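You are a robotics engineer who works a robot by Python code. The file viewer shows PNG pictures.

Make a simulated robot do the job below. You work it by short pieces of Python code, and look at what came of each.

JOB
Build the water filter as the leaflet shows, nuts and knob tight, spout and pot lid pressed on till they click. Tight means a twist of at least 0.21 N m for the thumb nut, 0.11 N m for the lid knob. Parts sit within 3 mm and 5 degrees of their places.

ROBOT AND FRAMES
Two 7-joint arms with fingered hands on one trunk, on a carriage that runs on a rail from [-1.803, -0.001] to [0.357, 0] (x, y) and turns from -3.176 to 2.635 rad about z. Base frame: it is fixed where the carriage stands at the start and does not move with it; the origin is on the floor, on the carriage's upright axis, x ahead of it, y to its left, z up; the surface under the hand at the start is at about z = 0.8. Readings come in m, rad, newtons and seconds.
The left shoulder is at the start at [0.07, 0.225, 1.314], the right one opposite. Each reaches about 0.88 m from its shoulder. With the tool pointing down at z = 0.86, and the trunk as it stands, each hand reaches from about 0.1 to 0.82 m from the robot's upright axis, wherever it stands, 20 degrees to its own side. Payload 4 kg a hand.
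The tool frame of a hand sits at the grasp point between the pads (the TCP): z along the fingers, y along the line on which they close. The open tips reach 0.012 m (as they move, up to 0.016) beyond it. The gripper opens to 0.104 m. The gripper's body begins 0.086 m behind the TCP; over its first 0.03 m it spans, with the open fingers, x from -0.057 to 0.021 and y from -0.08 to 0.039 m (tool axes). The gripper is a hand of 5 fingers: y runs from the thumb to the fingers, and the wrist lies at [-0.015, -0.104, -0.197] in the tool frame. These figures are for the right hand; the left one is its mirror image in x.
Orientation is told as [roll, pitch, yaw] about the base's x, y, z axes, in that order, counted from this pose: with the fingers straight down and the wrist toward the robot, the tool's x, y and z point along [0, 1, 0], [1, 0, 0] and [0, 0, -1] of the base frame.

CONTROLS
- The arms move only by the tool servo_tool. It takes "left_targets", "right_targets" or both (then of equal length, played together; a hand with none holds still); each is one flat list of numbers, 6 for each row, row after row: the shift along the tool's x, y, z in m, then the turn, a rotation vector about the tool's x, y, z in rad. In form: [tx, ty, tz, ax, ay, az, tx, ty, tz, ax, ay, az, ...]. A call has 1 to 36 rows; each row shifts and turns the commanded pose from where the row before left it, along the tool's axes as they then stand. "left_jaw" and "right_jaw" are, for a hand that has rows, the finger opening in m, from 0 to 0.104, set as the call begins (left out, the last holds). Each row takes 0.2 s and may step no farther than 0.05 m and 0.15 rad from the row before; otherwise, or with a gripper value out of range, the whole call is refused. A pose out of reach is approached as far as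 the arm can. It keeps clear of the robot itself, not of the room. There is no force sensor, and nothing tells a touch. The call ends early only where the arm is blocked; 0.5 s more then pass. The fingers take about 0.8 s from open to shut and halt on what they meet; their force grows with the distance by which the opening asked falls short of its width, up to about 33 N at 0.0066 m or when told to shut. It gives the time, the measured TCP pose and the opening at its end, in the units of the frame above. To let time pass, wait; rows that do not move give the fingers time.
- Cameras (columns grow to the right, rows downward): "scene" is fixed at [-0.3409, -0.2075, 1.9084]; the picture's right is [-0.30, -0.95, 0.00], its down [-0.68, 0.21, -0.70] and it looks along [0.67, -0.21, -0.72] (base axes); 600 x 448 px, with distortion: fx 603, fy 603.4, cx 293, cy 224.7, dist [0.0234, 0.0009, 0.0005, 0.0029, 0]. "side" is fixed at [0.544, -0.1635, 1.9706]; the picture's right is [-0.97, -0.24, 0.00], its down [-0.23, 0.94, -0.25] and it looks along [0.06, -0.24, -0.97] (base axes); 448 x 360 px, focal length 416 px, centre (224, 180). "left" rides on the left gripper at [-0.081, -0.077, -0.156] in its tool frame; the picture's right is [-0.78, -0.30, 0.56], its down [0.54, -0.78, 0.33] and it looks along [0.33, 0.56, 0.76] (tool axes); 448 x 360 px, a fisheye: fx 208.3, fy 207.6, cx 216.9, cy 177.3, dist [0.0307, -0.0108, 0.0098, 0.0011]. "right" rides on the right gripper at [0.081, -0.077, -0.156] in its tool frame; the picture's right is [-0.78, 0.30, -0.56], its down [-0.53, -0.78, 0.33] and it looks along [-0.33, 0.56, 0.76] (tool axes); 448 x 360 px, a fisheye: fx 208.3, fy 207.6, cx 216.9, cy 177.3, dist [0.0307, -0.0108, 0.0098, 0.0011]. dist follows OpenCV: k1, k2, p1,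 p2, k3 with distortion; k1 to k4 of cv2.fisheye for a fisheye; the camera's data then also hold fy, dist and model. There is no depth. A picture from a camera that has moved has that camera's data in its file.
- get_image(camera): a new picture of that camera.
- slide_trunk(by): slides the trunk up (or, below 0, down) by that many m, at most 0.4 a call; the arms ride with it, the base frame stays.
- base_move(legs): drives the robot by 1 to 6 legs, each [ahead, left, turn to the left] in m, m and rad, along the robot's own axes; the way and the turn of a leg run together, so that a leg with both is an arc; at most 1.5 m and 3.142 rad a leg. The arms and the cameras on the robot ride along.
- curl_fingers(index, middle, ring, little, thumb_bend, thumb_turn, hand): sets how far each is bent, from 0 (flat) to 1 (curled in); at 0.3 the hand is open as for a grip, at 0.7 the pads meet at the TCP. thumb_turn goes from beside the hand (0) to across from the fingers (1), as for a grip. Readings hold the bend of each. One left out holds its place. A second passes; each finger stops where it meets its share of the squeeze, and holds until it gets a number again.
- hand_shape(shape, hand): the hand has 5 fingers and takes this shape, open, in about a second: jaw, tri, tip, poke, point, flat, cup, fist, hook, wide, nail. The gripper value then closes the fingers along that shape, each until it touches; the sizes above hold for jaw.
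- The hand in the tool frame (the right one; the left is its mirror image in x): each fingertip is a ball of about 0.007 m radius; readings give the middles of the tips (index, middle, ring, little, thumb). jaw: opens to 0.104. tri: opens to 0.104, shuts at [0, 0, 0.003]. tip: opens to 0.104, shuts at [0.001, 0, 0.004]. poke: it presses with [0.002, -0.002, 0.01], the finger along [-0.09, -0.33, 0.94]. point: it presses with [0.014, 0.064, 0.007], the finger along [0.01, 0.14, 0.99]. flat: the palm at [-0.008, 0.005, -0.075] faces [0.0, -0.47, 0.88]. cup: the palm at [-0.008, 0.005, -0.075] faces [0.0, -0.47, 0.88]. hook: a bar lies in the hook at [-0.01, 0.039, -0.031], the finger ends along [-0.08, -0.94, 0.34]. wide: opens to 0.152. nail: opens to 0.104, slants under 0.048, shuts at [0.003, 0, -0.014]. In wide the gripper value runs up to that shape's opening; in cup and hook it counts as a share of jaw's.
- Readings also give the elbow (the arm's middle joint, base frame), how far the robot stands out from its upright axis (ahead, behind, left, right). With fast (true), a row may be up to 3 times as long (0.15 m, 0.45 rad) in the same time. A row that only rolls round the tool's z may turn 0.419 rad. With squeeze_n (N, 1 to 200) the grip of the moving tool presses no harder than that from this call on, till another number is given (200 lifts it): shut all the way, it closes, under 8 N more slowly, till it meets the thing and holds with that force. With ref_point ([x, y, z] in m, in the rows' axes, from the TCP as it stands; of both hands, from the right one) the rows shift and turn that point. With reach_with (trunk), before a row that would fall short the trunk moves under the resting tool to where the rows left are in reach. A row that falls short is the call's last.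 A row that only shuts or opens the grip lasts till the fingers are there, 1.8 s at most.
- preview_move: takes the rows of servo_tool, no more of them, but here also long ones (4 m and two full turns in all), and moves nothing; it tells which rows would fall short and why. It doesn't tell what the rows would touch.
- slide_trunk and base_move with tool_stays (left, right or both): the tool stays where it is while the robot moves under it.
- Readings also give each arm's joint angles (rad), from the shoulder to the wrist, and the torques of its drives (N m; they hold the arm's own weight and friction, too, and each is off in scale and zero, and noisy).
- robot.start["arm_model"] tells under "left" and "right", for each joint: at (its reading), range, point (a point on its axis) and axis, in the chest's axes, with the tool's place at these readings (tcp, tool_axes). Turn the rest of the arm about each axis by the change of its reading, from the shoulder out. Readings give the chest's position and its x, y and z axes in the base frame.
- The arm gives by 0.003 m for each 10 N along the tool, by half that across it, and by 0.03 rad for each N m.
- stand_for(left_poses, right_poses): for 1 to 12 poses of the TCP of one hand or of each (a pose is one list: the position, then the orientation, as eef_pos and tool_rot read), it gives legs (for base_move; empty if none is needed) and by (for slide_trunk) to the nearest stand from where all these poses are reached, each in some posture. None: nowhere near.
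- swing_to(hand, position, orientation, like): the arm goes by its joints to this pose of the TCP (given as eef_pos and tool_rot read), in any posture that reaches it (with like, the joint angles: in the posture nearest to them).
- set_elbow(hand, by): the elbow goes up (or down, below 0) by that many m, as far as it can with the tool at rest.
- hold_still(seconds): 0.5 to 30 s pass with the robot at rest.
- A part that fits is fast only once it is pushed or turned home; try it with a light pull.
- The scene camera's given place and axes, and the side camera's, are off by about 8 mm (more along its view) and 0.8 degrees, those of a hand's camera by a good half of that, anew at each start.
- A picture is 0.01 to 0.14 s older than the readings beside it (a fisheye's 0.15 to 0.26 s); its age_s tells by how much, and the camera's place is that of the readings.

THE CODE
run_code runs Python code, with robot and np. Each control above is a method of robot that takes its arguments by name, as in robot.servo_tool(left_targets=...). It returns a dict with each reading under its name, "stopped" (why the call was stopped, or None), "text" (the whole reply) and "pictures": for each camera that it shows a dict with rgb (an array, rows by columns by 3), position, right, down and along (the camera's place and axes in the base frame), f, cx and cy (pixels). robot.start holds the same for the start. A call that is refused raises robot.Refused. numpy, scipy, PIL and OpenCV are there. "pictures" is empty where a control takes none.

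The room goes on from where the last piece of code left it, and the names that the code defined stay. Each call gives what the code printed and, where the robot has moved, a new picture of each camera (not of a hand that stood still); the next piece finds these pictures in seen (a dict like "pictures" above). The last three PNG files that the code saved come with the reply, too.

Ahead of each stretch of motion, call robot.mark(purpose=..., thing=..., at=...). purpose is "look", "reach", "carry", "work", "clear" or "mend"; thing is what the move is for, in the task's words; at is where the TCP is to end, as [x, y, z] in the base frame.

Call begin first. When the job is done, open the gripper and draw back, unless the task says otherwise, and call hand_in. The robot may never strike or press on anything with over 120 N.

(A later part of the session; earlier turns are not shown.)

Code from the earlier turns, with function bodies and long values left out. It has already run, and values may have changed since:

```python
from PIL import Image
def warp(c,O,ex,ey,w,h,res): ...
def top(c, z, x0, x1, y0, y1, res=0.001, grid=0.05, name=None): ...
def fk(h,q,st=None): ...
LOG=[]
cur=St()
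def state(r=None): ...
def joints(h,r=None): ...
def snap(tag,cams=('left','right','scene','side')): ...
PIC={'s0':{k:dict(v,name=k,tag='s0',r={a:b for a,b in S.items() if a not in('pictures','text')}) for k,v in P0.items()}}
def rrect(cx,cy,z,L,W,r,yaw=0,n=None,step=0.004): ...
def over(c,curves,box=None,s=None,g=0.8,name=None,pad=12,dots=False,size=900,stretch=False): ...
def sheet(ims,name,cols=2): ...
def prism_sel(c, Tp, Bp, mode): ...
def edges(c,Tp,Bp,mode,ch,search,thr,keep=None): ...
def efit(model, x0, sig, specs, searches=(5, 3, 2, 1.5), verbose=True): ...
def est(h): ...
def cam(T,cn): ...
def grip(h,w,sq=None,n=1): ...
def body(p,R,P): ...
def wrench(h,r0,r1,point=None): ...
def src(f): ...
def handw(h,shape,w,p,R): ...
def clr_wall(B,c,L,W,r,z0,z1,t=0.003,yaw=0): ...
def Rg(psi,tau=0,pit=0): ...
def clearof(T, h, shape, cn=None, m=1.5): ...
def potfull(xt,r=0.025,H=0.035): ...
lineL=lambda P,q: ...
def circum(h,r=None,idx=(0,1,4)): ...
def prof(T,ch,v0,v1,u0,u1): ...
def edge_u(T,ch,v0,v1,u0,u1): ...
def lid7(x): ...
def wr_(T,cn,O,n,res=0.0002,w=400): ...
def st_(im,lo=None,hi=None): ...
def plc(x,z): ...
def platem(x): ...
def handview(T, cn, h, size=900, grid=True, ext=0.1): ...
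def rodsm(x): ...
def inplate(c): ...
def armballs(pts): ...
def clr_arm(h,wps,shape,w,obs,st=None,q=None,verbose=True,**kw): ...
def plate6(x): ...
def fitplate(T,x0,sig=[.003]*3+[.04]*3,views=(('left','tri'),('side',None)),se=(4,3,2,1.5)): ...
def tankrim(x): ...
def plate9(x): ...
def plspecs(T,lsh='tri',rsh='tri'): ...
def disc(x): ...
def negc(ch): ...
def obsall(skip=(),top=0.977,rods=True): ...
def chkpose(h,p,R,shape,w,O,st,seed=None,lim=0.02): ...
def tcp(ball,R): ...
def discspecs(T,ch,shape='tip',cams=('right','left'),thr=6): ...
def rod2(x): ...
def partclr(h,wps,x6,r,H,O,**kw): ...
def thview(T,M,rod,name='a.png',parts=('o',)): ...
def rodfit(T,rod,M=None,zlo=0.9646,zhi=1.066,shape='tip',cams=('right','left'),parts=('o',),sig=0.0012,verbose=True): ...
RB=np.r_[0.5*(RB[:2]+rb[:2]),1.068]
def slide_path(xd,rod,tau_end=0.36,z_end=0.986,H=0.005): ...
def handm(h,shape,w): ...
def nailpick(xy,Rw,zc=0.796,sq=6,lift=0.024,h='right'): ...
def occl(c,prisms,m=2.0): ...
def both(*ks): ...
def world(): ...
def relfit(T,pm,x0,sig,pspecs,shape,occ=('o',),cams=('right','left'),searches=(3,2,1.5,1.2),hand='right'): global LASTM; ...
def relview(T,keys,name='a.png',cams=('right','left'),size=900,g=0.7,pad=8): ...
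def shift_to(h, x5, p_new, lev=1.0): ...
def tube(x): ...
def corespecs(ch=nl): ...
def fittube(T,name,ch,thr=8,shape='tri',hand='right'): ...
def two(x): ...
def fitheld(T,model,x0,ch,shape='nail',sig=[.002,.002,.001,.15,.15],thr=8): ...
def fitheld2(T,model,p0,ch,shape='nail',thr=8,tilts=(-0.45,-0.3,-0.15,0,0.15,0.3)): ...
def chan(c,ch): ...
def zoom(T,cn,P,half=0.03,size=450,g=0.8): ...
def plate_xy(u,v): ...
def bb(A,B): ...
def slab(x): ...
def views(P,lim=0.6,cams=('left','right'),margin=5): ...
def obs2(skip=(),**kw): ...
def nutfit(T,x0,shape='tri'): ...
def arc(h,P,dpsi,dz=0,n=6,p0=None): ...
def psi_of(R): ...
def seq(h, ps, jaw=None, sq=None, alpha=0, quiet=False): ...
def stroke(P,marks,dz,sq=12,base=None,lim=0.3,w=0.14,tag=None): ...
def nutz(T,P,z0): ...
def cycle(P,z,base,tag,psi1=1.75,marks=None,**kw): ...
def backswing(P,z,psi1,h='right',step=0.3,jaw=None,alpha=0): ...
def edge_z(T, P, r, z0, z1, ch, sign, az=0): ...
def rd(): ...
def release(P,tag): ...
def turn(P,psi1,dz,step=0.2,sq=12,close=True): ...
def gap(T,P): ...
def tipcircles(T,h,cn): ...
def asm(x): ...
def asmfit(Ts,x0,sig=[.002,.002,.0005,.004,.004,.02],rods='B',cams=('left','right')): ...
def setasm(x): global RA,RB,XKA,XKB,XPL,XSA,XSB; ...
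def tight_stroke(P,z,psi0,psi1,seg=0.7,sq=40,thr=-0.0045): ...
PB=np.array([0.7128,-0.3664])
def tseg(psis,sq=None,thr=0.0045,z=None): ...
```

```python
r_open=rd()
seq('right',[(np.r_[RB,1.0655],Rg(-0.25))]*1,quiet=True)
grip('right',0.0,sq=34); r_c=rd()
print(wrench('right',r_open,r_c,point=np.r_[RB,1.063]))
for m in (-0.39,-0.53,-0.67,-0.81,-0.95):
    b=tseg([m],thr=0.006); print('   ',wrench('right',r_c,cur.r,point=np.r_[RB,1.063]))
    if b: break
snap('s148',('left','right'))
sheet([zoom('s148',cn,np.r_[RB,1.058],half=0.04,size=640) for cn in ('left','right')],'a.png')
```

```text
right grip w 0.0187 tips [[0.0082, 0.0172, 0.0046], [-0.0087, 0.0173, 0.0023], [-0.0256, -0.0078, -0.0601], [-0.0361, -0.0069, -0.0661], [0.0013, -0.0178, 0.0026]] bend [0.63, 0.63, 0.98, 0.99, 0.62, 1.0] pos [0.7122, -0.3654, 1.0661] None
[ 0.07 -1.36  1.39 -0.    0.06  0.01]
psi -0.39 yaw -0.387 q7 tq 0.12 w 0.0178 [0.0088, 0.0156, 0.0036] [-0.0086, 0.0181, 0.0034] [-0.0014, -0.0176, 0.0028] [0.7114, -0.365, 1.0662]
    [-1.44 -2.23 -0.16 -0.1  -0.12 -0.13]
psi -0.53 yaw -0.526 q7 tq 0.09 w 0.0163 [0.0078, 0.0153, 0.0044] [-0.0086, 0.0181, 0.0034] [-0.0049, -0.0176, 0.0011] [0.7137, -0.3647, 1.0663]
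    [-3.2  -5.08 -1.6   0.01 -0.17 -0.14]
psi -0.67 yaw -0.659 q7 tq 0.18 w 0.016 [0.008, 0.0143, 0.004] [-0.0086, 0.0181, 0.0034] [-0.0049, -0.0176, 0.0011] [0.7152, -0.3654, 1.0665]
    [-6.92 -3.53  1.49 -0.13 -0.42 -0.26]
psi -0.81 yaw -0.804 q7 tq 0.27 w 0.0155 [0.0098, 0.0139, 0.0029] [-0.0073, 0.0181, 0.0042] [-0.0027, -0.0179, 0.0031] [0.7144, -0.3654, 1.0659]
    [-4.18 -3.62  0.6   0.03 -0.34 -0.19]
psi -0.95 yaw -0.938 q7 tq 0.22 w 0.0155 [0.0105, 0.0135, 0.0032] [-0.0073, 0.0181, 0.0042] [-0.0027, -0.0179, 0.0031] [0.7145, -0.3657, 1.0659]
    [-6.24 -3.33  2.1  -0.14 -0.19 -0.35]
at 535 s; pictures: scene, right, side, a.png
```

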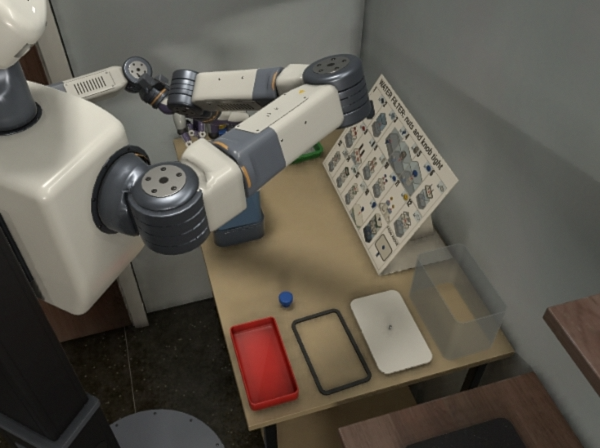

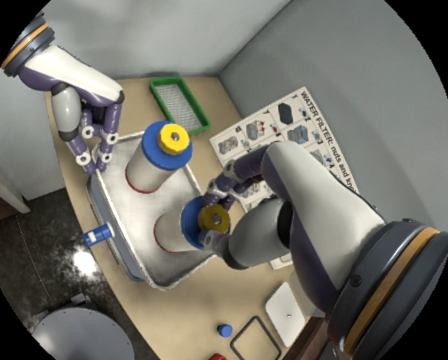

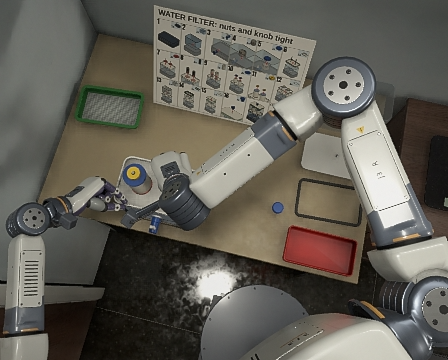

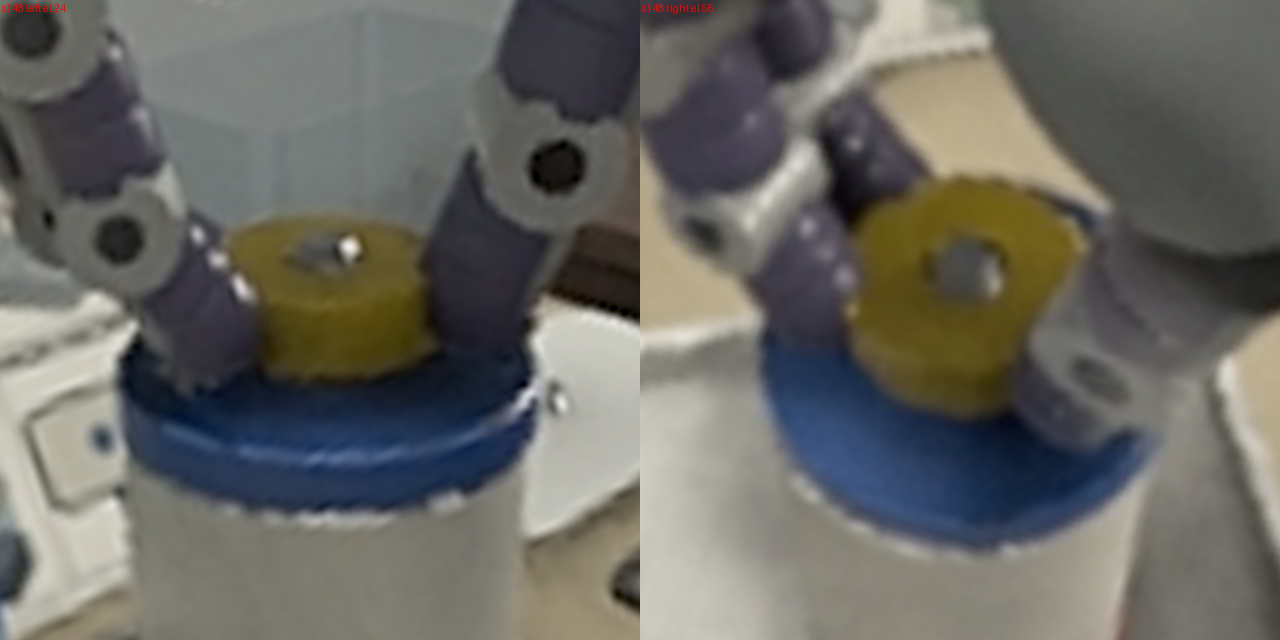

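```python
for m in (-1.09,-1.23,-1.37,-1.5):
    b=tseg([m],thr=0.006); print('   ',wrench('right',r_c,cur.r,point=np.r_[RB,1.063]),cur.r['right_joint torques'],cur.r['left_joint torques'],cur.r['left_eef_pos'])
    if b: break
snap('s149',('left','right'))
sheet([zoom('s149',cn,np.r_[RB,1.058],half=0.04,size=640) for cn in ('left','right')],'a.png')
```

```text
psi -1.09 yaw -1.082 q7 tq 0.37 w 0.0156 [0.0105, 0.0135, 0.0032] [-0.008, 0.018, 0.0033] [-0.0006, -0.0177, 0.0034] [0.7149, -0.3657, 1.0656]
    [-6.12 -2.79 -0.51 -0.15 -0.31 -0.44] [15.01, 1.36, 6.31, -0.8, -0.16, -1.48, 0.37] [17.62, 6.07, 5.21, 2.28, 0.14, 0.31, -0.06] [0.8274, -0.3052, 0.9757]
psi -1.23 yaw -1.219 q7 tq 0.4 w 0.0156 [0.0105, 0.0135, 0.0032] [-0.008, 0.018, 0.0033] [0.0001, -0.0175, 0.003] [0.7134, -0.3653, 1.0655]
    [-6.64 -2.52  0.7  -0.21 -0.32 -0.45] [15.48, 1.21, 6.55, -0.72, -0.19, -1.61, 0.4] [17.01, 5.81, 4.79, 2.07, 0.14, 0.08, -0.01] [0.8275, -0.3055, 0.9758]
psi -1.37 yaw -1.356 q7 tq 0.46 w 0.0151 [0.01, 0.0122, 0.0027] [-0.0074, 0.0178, 0.0039] [0.0001, -0.0175, 0.003] [0.7136, -0.3652, 1.0656]
    [-8.08 -3.43  1.1  -0.37 -0.47 -0.45] [16.13, 1.76, 6.02, -0.68, -0.34, -2.03, 0.46] [17.25, 6.01, 5.32, 1.44, 0.11, -0.06, -0.09] [0.828, -0.3065, 0.9767]
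psi -1.50 yaw -1.482 q7 tq 0.52 w 0.0151 [0.01, 0.0122, 0.0027] [-0.006, 0.0176, 0.0038] [0.0001, -0.0175, 0.003] [0.7134, -0.3652, 1.0655]
    [-8.89 -2.11  1.93 -0.26 -0.39 -0.54] [15.65, 1.57, 6.54, -0.47, 0.02, -1.99, 0.52] [17.54, 6.2, 5.81, 1.32, -0.05, 0.15, -0.08] [0.828, -0.3065, 0.9766]
at 537 s; pictures: scene, right, side, a.png
```

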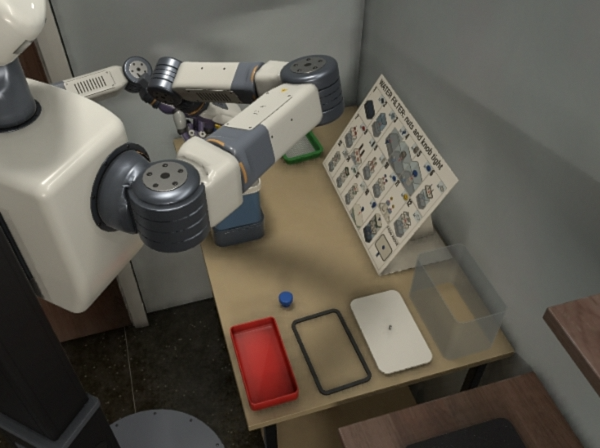

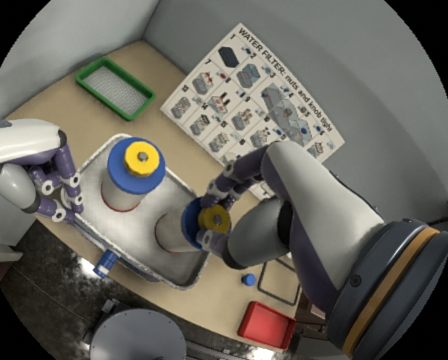

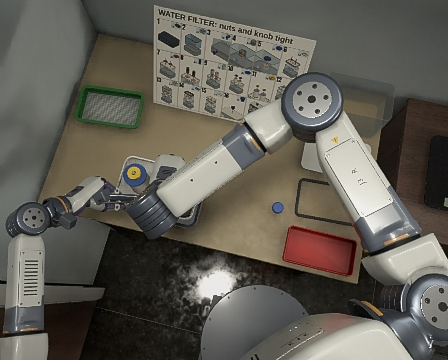

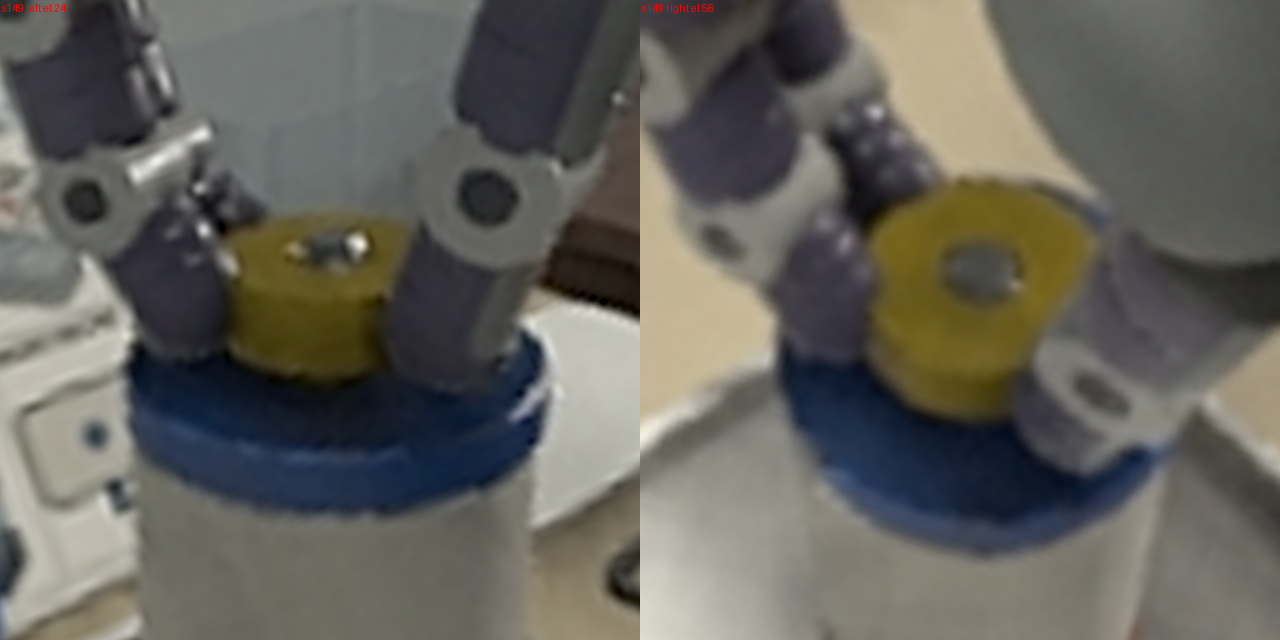

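```python
r_b=rd()
w_=release(RB,'s150')
print(r_b['right_tool_rot'],cur.r['right_tool_rot'],r_b['right_joint torques'],cur.r['right_joint torques'], cur.r['left_joint torques'])
print('left',wrench('left',cur.r,r_b,point=np.r_[RB,1.063]))
sheet([zoom('s150',cn,np.r_[RB,1.058],half=0.04,size=640) for cn in ('left','right')],'a.png')
```

```text
s150 released wrench [-5.91 -3.22  0.99  0.05 -0.2  -0.47] dq7 0.34 w 0.0151 gap cap 45.67 head bottom 57.15 top 68.47 pos [0.7134, -0.3652, 1.0655] [0.7131, -0.3677, 1.0653]
[0.001, 0.005, -1.482] [0.003, 0.004, -1.502] [15.65, 1.57, 6.54, -0.47, 0.02, -1.99, 0.52] [16.33, -1.37, 7.72, 0.17, -0.49, -0.45, 0.18] [16.84, 5.13, 5.27, 2.14, 0.41, 0.2, 0.09]
left [ 2.5   1.24 -0.15  0.06 -0.19 -0.14]
at 539 s; pictures: scene, right, side, a.png
```

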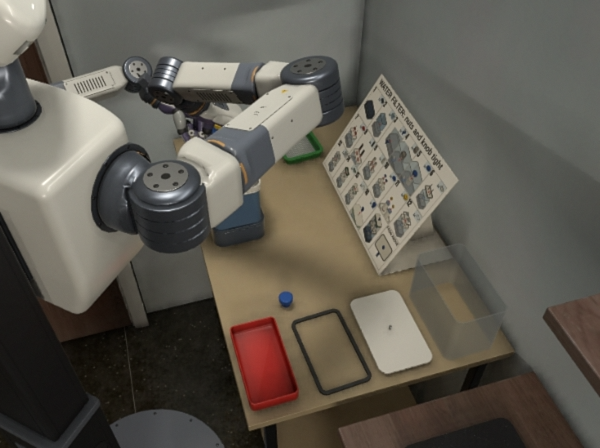

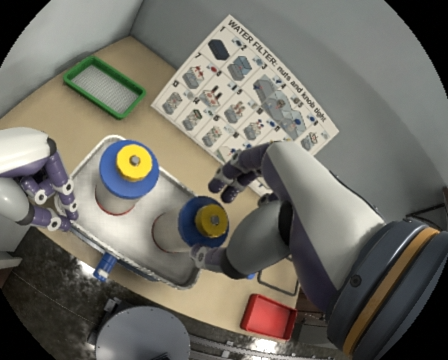

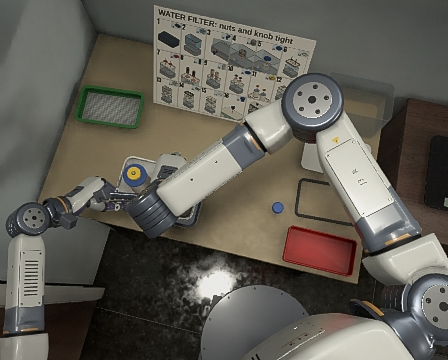

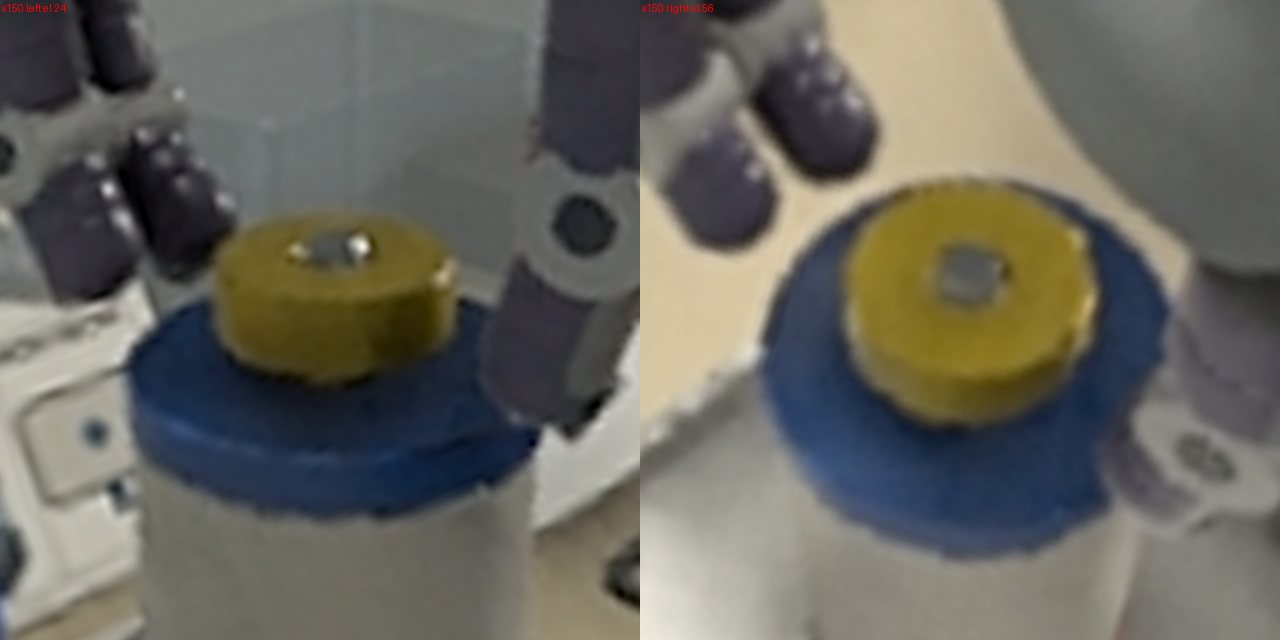

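```python
for i in range(138,153):
    h,tgt,(pm,Rm),r=LOG[i]
    print(i,h,'t%.0f'%r['time_s'],'psi cmd %.3f'%psi_of(tgt[1]),'yaw',r['right_tool_rot'],'tq',r['right_joint torques'],'q',r['right_joint angles'][4:])
for T in PIC:
    if T=='tool': continue
    c=list(PIC[T].values())[0]
    if 'r' in c and 410<c['r']['time_s']<436: r=c['r']; print(T,r['time_s'],r['right_tool_rot'],r['right_eef_pos'],r['right_gripper_width'],r['right_joint torques'],r['left_joint torques'])
```

```text
138 right t384 psi cmd 0.200 yaw [-0.001, -0.005, 0.197] tq [15.23, -2.72, 6.72, 4.69, 0.66, 0.6, 0.41] q [1.044, -1.126, 0.162]
139 right t385 psi cmd -0.450 yaw [0.0, -0.008, -0.456] tq [15.36, -4.79, 6.25, 4.79, 0.23, 0.96, 0.45] q [0.585, -1.431, 0.942]
140 right t386 psi cmd -1.050 yaw [0.008, -0.006, -1.059] tq [15.23, -5.06, 6.57, 3.94, -0.25, 1.18, 0.35] q [0.386, -1.812, 1.449]
141 right t390 psi cmd 1.700 yaw [-0.003, 0.002, 1.7] tq [20.24, -2.3, 5.54, 3.06, 0.6, -0.06, 0.26] q [1.731, -1.735, -1.716]
142 right t396 psi cmd -1.150 yaw [0.006, -0.004, -1.153] tq [15.54, -3.24, 6.24, 2.77, -0.46, -0.04, 0.18] q [0.398, -1.859, 1.539]
143 right t400 psi cmd 1.700 yaw [-0.006, -0.001, 1.696] tq [20.19, -2.46, 5.6, 2.94, 0.63, 0.0, 0.14] q [1.756, -1.717, -1.71]
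144 right t405 psi cmd -1.150 yaw [0.008, -0.005, -1.153] tq [15.12, -5.6, 6.34, 4.26, 0.01, 0.93, 0.28] q [0.445, -1.841, 1.576]
145 right t409 psi cmd 1.700 yaw [-0.001, -0.001, 1.699] tq [20.37, -2.58, 5.57, 3.22, 0.68, -0.04, 0.23] q [1.799, -1.705, -1.719]
146 right t415 psi cmd -1.150 yaw [0.005, -0.002, -1.153] tq [15.5, -2.97, 6.88, 3.71, -0.21, -0.55, 0.15] q [0.492, -1.822, 1.616]
147 right t419 psi cmd 1.700 yaw [0.002, -0.003, 1.698] tq [20.53, -2.37, 5.37, 2.7, 0.64, 0.06, 0.25] q [1.81, -1.7, -1.721]
148 right t424 psi cmd -1.150 yaw [0.01, -0.01, -1.156] tq [15.38, -5.88, 7.05, 3.78, -0.16, 1.51, 0.48] q [0.534, -1.805, 1.653]
149 right t428 psi cmd 0.400 yaw [-0.002, -0.001, 0.398] tq [17.91, -1.27, 8.9, 2.24, 0.01, 0.74, 0.27] q [1.332, -0.977, -0.073]
150 right t430 psi cmd 0.260 yaw [0.003, 0.0, 0.267] tq [17.92, 0.45, 9.31, 1.28, -0.67, 0.98, 0.3] q [1.211, -0.981, 0.136]
151 right t431 psi cmd 0.120 yaw [-0.002, -0.005, 0.13] tq [17.78, 0.7, 9.11, 0.68, -0.97, 0.53, 0.37] q [1.075, -0.997, 0.363]
152 right t431 psi cmd 0.040 yaw [0.0, -0.009, 0.049] tq [17.91, 0.79, 8.97, 0.42, -0.99, 0.49, 0.41] q [1.005, -1.025, 0.482]
s124 416.1 [0.003, -0.002, -1.151] [0.7967, -0.3642, 1.067] 0.0461 [17.1, -2.91, 7.42, 3.05, -0.68, 0.02, 0.2] [17.2, 4.47, 5.44, 2.64, 0.85, 0.48, 0.09]
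s125 425.6 [0.004, -0.005, -1.154] [0.7976, -0.364, 1.0647] 0.048 [17.08, -3.03, 7.34, 2.39, -0.66, -0.08, 0.19] [16.99, 3.28, 5.47, 3.43, 0.92, 0.56, 0.14]
s126 429.2 [-0.002, 0.0, 0.398] [0.7976, -0.364, 1.0637] 0.0156 [17.88, -1.39, 8.73, 2.08, -0.12, 1.17, 0.26] [17.28, 2.47, 4.7, 3.34, 1.24, 0.58, 0.12]
s127 430.7 [-0.002, -0.005, 0.13] [0.7975, -0.3623, 1.0649] 0.0136 [17.78, 0.7, 9.11, 0.68, -0.97, 0.53, 0.37] [16.63, 2.56, 5.0, 2.94, 1.28, -0.06, 0.16]
s128 432.7 [0.0, -0.007, 0.036] [0.7983, -0.365, 1.065] 0.0466 [16.91, -0.39, 8.42, 2.16, -0.19, 0.78, 0.15] [16.9, 3.68, 4.59, 3.04, 0.82, 0.26, 0.21]
at 539 s; pictures: none, as the robot has not moved
```

```python
def wcov(h,r0,r1,point):
    q=joints(h,r1); p,R,pts,axs=fk(h,q,state(r1))
    J=np.vstack([np.cross(axs,point-pts).T,axs.T]); d=np.array(r1[h+'_joint torques'])-np.array(r0[h+'_joint torques'])
    sg=np.array([.7,.7,.4,.4,.12,.1,.05]); pr=np.r_[[30.]*3,[.3]*3]
    A=np.vstack([J.T/sg[:,None],np.diag(1/pr)]); C=np.linalg.inv(A.T@A); w=C@A.T@np.r_[d/sg,np.zeros(6)]
    return np.round(w,2),np.round(np.sqrt(np.diag(C)),2),np.round(d-J.T@w,2)
g=lambda T: list(PIC[T].values())[0]['r']
PA=np.array([0.7975,-0.3645,1.063])
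for i in (150,151,152):
    print(i,wcov('right',g('s128'),LOG[i][3],PA)); print('   ',wcov('right',g('s126'),LOG[i][3],PA))
print('B',wcov('right',g('s150'),g('s149'),np.r_[RB,1.063]))
print('B1',wcov('right',g('s147'),g('s146'),np.r_[RB,1.063]))
print('A148',wcov('right',g('s125'),LOG[148][3],PA))
print('A146',wcov('right',g('s124'),LOG[146][3],PA))
```

```text
150 (array([ 1.59, -1.82,  0.92,  0.02,  0.03, -0.23]), array([1.42, 0.81, 0.96, 0.19, 0.26, 0.13]), array([-0.1 , -0.04,  0.03,  0.09, -0.03, -0.01,  0.01]))
    (array([-0.53, -2.5 ,  0.55, -0.02, -0.08, -0.18]), array([1.42, 0.81, 0.96, 0.19, 0.26, 0.13]), array([-0.68,  0.15,  0.22,  0.24, -0.05, -0.  ,  0.01]))
151 (array([ 1.52, -2.68,  0.42, -0.11,  0.11, -0.43]), array([1.45, 0.82, 0.98, 0.18, 0.26, 0.13]), array([-0.17, -0.59,  0.09,  0.14, -0.07, -0.04,  0.02]))
    (array([-0.59, -3.38,  0.08, -0.17,  0.  , -0.4 ]), array([1.45, 0.82, 0.98, 0.18, 0.26, 0.13]), array([-0.78, -0.42,  0.27,  0.3 , -0.1 , -0.04,  0.02]))
152 (array([ 1.99, -2.94, -0.  , -0.07,  0.12, -0.46]), array([1.45, 0.82, 0.98, 0.18, 0.26, 0.12]), array([ 0.07, -0.6 , -0.01,  0.09, -0.06, -0.04,  0.02]))
    (array([-0.13, -3.63, -0.34, -0.13,  0.  , -0.43]), array([1.45, 0.82, 0.98, 0.18, 0.26, 0.12]), array([-0.56, -0.43,  0.17,  0.26, -0.09, -0.04,  0.02]))
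B (array([-5.91, -3.22,  0.99,  0.05, -0.2 , -0.47]), array([1.16, 0.95, 1.05, 0.22, 0.22, 0.13]), array([-0.62,  0.05,  0.22, -0.05,  0.  , -0.02,  0.01]))
B1 (array([-3.56, -4.74,  3.74,  0.01, -0.15, -0.19]), array([1.45, 0.92, 1.28, 0.2 , 0.25, 0.13]), array([-0.95,  0.45,  0.26,  0.19, -0.05, -0.02,  0.01]))
A148 (array([ 4.76,  4.59, -3.28,  0.01, -0.22,  0.  ]), array([1.26, 0.87, 0.97, 0.19, 0.24, 0.13]), array([-0.31,  0.59, -0.01,  0.33, -0.02,  0.01,  0.  ]))
A146 (array([-3.86,  1.64, -0.17, -0.1 , -0.13, -0.06]), array([1.26, 0.87, 0.97, 0.19, 0.24, 0.13]), array([-0.56, -0.01,  0.07,  0.17, -0.04, -0.01,  0.  ]))
at 539 s; pictures: none, as the robot has not moved
```

```python
LP=np.array([[x,-0.653-0.15*t,0.8+0.265*t] for x in np.linspace(0.46,0.87,6) for t in (0.03,0.25,0.5)])
print(views(LP,lim=0.7)[:14])
print('gasket',views(rrect(0.30,-0.473,0.803,0.19,0.112,0.015,0),lim=0.8)[:14])
print('lid',views(rrect(0.3045,-0.612,0.81,0.195,0.119,0.015,0),lim=0.8)[:14])
print('tank',views(rrect(0.303,-0.752,0.9,0.19,0.115,0.015,0),lim=0.9)[:14])
print('sieve',views(rrect(0.996,-0.614,0.825,0.19,0.115,0.015,0),lim=0.8)[:14])
```

```text
[(0.94, 0.38, 54, 's3', 'left'), (0.94, 0.45, 38, 's12', 'left'), (0.94, 0.45, 38, 's13', 'left'), (0.94, 0.48, 15, 's56', 'right'), (0.94, 0.48, 15, 's58', 'right'), (1.0, 0.49, 60, 's1', 'left'), (0.94, 0.49, 17, 's57', 'right'), (0.94, 0.5, 10, 's60', 'right'), (0.94, 0.51, 12, 's62', 'right'), (0.94, 0.56, 35, 's16', 'right'), (0.94, 0.56, 35, 's17', 'right'), (0.94, 0.56, 35, 's19', 'right'), (0.94, 0.57, 45, 's55', 'left'), (1.0, 0.59, 28, 's109', 'left')]
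gasket [(1.0, 0.4, 74, 's16', 'right'), (1.0, 0.4, 73, 's17', 'right'), (1.0, 0.4, 73, 's19', 'right'), (1.0, 0.44, 74, 's1', 'right'), (1.0, 0.44, 74, 's2', 'right'), (1.0, 0.45, 60, 's13', 'right'), (1.0, 0.45, 60, 's14', 'right'), (1.0, 0.45, 60, 's15', 'right'), (1.0, 0.71, 30, 's108', 'left'), (1.0, 0.71, 29, 's109', 'left'), (1.0, 0.71, 29, 's110', 'left'), (1.0, 0.71, 29, 's111', 'left'), (1.0, 0.71, 29, 's112', 'left'), (1.0, 0.71, 29, 's113', 'left')]
lid [(1.0, 0.48, 60, 's1', 'right'), (1.0, 0.48, 60, 's2', 'right'), (1.0, 0.5, 49, 's13', 'right'), (1.0, 0.5, 49, 's14', 'right'), (1.0, 0.5, 49, 's15', 'right'), (1.0, 0.76, 27, 's108', 'left'), (1.0, 0.76, 27, 's109', 'left'), (1.0, 0.76, 27, 's110', 'left'), (1.0, 0.76, 27, 's111', 'left'), (1.0, 0.76, 27, 's112', 'left'), (1.0, 0.76, 27, 's113', 'left'), (1.0, 0.76, 27, 's114', 'left'), (1.0, 0.76, 27, 's115', 'left'), (1.0, 0.76, 27, 's116', 'left')]
tank [(1.0, 0.54, 33, 's13', 'right'), (1.0, 0.54, 33, 's14', 'right'), (1.0, 0.54, 33, 's15', 'right'), (1.0, 0.58, 9, 's129', 'right'), (1.0, 0.59, 10, 's130', 'right'), (1.0, 0.64, 7, 's59', 'right'), (1.0, 0.64, 5, 's60', 'right'), (1.0, 0.64, 5, 's61', 'right'), (1.0, 0.64, 7, 's62', 'right'), (1.0, 0.81, 19, 's108', 'left'), (1.0, 0.81, 18, 's109', 'left'), (1.0, 0.81, 18, 's110', 'left'), (1.0, 0.81, 18, 's111', 'left'), (1.0, 0.81, 18, 's112', 'left')]
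sieve [(0.92, 0.24, 53, 's10', 'left'), (1.0, 0.27, 57, 's11', 'left'), (0.95, 0.3, 54, 's4', 'left'), (1.0, 0.33, 48, 's51', 'left'), (1.0, 0.33, 48, 's52', 'left'), (1.0, 0.35, 47, 's50', 'left'), (1.0, 0.42, 21, 's18', 'left'), (1.0, 0.42, 23, 's34', 'left'), (1.0, 0.43, 28, 's72', 'right'), (1.0, 0.44, 46, 's7', 'left'), (1.0, 0.44, 46, 's8', 'left'), (1.0, 0.44, 46, 's9', 'left'), (1.0, 0.44, 27, 's33', 'left'), (1.0, 0.44, 31, 's73', 'right')]
at 539 s; pictures: none, as the robot has not moved
```

```python
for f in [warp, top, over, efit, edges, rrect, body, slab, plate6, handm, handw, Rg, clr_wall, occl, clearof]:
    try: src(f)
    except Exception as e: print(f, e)
o=np.array([0.877,-0.803,1.065]); r_=np.array([-1.,0,0]); u_=np.array([0,0.15,-0.265]); u_/=np.linalg.norm(u_)
ims=[]
for T,cn in (('s3','left'),('s13','left')):
    im=warp(cam(T,cn),o+u_*0.15-r_*0.02,r_,u_,1840,680,0.00025); ims.append(Image.fromarray(im))
sheet(ims,'a.png',cols=1)
```

```text
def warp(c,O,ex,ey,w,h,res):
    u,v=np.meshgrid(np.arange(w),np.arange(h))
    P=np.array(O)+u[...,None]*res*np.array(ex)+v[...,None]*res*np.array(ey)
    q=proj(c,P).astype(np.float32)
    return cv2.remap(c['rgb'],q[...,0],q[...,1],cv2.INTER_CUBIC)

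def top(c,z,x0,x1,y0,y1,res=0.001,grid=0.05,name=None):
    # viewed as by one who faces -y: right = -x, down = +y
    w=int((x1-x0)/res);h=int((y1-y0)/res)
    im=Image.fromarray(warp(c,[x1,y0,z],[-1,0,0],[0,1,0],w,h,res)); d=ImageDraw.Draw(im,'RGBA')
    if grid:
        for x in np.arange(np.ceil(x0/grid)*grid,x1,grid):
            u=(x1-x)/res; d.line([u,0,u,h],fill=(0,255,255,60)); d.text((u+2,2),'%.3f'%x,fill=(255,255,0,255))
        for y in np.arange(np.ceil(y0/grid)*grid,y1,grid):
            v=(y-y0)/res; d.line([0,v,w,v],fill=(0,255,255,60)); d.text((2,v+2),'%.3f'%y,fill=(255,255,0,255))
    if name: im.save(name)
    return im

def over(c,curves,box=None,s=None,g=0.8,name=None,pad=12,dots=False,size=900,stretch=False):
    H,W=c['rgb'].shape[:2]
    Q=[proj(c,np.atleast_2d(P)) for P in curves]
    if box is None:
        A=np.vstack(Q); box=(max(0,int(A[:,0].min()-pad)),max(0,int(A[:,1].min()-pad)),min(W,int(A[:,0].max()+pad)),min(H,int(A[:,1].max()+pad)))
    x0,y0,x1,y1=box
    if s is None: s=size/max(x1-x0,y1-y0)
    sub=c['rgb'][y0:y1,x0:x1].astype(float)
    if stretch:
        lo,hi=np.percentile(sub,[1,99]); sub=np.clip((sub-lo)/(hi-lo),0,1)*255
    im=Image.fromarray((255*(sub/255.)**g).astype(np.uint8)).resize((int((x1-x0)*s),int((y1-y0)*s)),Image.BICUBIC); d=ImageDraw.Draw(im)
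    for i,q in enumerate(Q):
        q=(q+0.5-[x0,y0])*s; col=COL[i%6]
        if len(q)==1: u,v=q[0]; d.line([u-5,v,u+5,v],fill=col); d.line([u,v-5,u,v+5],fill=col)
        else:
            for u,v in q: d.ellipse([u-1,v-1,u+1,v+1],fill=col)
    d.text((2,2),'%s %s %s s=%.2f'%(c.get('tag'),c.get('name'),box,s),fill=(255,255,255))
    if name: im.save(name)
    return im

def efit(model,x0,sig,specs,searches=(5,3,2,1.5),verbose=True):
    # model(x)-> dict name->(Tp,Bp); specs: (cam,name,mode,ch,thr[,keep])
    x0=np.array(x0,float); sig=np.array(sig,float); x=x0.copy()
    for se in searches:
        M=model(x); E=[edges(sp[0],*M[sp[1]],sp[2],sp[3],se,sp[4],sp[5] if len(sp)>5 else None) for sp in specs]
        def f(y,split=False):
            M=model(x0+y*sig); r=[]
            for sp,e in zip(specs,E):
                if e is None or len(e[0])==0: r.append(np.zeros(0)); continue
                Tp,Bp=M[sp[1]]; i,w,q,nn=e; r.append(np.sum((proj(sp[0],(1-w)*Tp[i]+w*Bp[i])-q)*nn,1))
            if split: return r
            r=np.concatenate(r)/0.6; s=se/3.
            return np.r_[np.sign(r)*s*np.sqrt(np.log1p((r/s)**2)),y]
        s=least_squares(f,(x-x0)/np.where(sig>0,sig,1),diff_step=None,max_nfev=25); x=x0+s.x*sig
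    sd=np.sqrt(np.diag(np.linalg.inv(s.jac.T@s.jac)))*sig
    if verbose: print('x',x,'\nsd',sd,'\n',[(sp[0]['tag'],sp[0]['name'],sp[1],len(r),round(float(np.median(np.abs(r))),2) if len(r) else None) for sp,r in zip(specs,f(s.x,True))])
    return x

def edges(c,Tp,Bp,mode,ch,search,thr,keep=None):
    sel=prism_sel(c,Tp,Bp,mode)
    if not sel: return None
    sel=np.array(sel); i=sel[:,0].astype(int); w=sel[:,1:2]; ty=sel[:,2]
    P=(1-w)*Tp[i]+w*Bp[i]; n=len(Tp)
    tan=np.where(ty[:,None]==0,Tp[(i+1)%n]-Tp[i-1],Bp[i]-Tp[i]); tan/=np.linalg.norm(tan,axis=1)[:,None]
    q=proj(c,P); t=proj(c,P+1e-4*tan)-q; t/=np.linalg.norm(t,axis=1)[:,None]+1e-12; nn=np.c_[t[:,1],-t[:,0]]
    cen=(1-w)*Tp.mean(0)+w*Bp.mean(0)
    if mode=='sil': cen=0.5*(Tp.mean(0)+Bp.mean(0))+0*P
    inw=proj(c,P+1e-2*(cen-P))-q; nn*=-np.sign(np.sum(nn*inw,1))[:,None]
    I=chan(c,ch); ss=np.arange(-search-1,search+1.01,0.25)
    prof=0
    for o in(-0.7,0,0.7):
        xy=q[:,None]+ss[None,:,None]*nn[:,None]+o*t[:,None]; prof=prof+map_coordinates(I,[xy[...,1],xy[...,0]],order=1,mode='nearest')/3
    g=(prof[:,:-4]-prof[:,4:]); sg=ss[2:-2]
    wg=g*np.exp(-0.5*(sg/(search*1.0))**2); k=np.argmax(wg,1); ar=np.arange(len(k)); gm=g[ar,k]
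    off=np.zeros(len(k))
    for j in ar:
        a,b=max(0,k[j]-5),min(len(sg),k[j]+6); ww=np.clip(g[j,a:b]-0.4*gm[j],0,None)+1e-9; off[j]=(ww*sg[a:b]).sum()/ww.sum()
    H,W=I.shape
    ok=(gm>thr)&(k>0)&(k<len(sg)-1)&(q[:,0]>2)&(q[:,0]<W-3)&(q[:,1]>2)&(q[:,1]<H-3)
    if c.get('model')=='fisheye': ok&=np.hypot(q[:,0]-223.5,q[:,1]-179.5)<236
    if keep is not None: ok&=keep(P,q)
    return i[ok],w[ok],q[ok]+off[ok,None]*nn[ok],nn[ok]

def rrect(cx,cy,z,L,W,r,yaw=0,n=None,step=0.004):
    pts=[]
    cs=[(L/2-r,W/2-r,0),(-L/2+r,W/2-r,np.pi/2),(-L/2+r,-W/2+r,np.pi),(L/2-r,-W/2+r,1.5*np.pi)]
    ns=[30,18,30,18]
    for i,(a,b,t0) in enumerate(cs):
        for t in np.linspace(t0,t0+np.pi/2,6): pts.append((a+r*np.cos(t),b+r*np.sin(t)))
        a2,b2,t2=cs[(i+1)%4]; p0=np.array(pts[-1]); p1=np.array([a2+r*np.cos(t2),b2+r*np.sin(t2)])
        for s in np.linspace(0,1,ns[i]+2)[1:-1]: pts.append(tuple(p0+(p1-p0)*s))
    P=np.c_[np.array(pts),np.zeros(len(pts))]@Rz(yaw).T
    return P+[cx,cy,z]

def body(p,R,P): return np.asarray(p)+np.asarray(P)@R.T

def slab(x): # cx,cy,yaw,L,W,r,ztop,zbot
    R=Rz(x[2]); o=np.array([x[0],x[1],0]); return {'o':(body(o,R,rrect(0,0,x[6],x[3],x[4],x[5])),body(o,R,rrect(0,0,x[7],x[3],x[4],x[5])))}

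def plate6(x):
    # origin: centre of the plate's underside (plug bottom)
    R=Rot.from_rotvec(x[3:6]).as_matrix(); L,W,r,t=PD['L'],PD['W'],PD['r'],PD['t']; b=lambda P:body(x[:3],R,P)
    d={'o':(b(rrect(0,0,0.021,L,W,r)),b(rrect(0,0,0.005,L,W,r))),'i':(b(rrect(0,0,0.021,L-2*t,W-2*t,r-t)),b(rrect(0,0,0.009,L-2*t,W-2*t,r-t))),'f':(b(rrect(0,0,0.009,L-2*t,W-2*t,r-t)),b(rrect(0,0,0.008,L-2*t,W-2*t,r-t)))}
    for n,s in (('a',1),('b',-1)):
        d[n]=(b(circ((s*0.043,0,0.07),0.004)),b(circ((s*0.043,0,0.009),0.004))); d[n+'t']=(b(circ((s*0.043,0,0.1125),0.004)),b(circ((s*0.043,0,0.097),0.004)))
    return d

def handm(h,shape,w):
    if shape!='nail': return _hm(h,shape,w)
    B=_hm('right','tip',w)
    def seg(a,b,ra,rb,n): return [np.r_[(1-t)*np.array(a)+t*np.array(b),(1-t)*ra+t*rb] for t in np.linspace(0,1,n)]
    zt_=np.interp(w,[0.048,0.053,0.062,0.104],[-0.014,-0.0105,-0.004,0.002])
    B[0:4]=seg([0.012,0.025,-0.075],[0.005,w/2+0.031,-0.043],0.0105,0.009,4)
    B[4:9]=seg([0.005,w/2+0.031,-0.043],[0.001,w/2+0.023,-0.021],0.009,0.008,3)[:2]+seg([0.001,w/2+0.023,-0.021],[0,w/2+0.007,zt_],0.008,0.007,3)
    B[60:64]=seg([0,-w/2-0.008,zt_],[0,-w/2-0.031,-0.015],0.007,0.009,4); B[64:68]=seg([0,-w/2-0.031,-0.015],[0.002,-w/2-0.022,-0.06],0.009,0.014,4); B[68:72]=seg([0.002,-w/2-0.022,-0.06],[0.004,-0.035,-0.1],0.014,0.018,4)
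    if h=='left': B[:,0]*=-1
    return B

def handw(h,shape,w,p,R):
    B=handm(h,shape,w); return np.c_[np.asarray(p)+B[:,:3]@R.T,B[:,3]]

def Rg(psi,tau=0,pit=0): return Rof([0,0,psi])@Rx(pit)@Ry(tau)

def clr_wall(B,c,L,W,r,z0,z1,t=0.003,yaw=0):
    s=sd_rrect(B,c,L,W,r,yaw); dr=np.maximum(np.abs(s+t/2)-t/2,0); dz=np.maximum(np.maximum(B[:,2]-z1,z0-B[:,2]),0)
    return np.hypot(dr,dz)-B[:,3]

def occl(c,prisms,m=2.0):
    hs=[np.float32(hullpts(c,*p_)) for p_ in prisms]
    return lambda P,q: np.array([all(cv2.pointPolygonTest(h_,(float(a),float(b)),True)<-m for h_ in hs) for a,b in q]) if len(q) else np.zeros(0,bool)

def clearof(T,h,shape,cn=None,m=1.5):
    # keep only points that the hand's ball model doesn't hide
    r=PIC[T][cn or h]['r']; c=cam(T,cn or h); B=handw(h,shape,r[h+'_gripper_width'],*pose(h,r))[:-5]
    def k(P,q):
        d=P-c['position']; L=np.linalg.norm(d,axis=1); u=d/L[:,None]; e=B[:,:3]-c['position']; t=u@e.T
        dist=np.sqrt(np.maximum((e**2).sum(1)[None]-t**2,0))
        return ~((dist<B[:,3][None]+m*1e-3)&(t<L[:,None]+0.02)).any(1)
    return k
at 539 s; pictures: a.png
```

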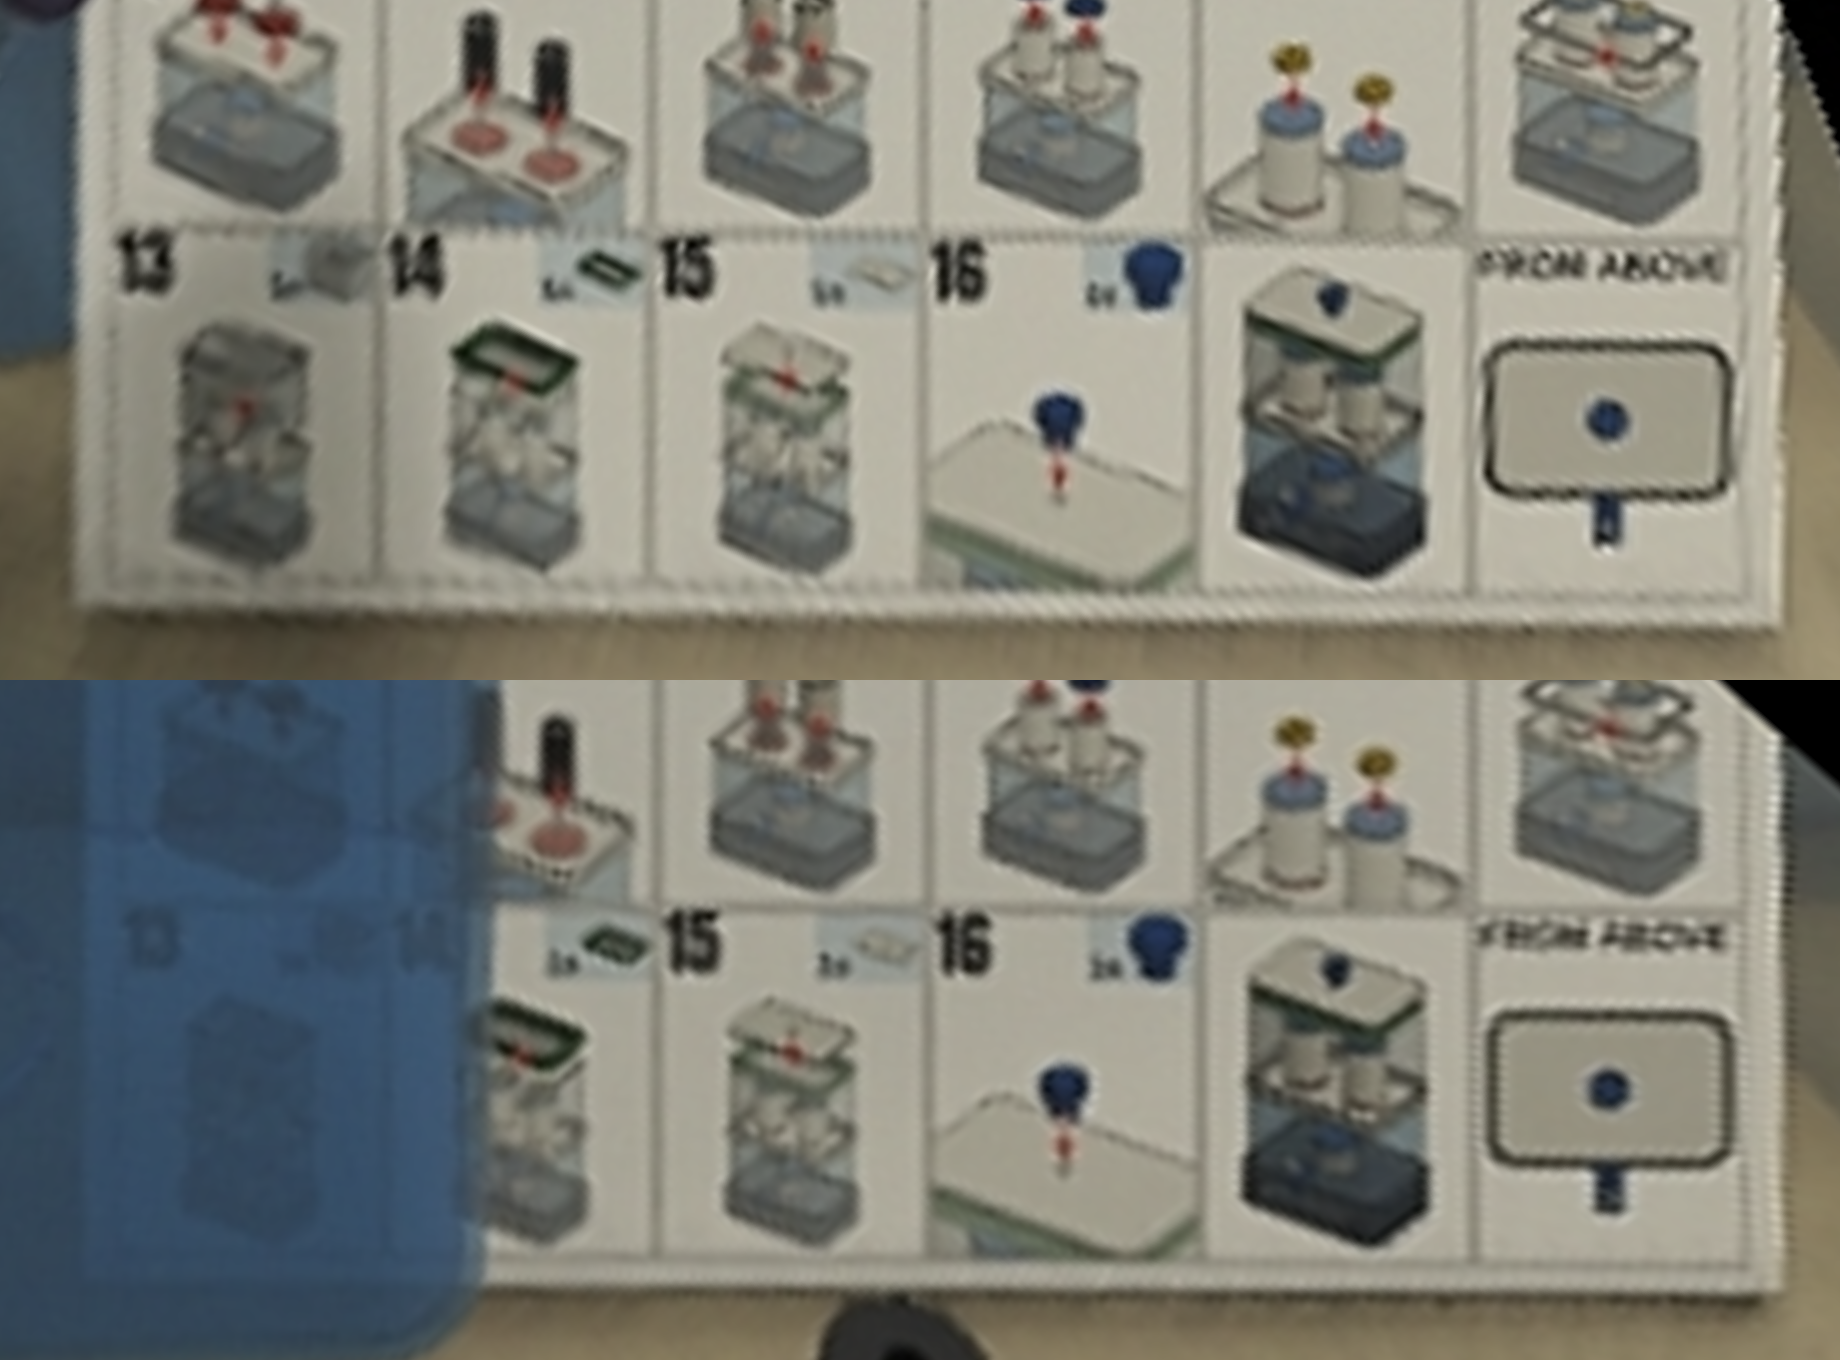

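```python
ims=[top(cam(T,'right'),0.803,0.18,0.42,-0.55,-0.39,res=0.00025,grid=0.02) for T in ('s16','s1','s13')]
ims.append(top(cam('s106','right'),0.803,0.18,0.42,-0.55,-0.39,res=0.00025,grid=0.02))
sheet(ims,'a.png')
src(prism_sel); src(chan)
```

```text
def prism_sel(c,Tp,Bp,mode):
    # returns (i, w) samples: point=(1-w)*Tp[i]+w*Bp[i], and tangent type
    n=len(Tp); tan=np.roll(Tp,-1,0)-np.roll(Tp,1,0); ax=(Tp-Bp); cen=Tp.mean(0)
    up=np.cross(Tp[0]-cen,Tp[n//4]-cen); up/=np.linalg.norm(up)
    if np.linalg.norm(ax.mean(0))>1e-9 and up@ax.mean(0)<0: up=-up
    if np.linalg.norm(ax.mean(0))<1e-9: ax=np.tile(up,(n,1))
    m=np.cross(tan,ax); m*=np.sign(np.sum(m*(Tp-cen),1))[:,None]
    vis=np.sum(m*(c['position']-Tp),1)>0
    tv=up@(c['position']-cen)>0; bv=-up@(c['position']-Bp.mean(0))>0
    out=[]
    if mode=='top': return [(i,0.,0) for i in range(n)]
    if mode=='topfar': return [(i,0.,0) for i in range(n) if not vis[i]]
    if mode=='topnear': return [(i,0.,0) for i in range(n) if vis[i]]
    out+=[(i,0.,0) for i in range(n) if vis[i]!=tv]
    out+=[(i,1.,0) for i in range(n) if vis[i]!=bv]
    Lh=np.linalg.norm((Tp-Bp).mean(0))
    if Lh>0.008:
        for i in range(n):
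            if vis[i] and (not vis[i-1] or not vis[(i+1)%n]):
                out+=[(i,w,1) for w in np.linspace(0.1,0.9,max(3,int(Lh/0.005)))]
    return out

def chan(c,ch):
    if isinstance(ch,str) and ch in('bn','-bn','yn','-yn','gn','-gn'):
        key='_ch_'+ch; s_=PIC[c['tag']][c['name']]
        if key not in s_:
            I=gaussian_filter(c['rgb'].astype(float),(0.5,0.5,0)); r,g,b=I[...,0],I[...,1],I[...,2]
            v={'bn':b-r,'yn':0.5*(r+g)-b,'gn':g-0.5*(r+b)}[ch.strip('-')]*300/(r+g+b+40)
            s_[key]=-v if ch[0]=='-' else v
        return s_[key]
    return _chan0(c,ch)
at 539 s; pictures: a.png
```

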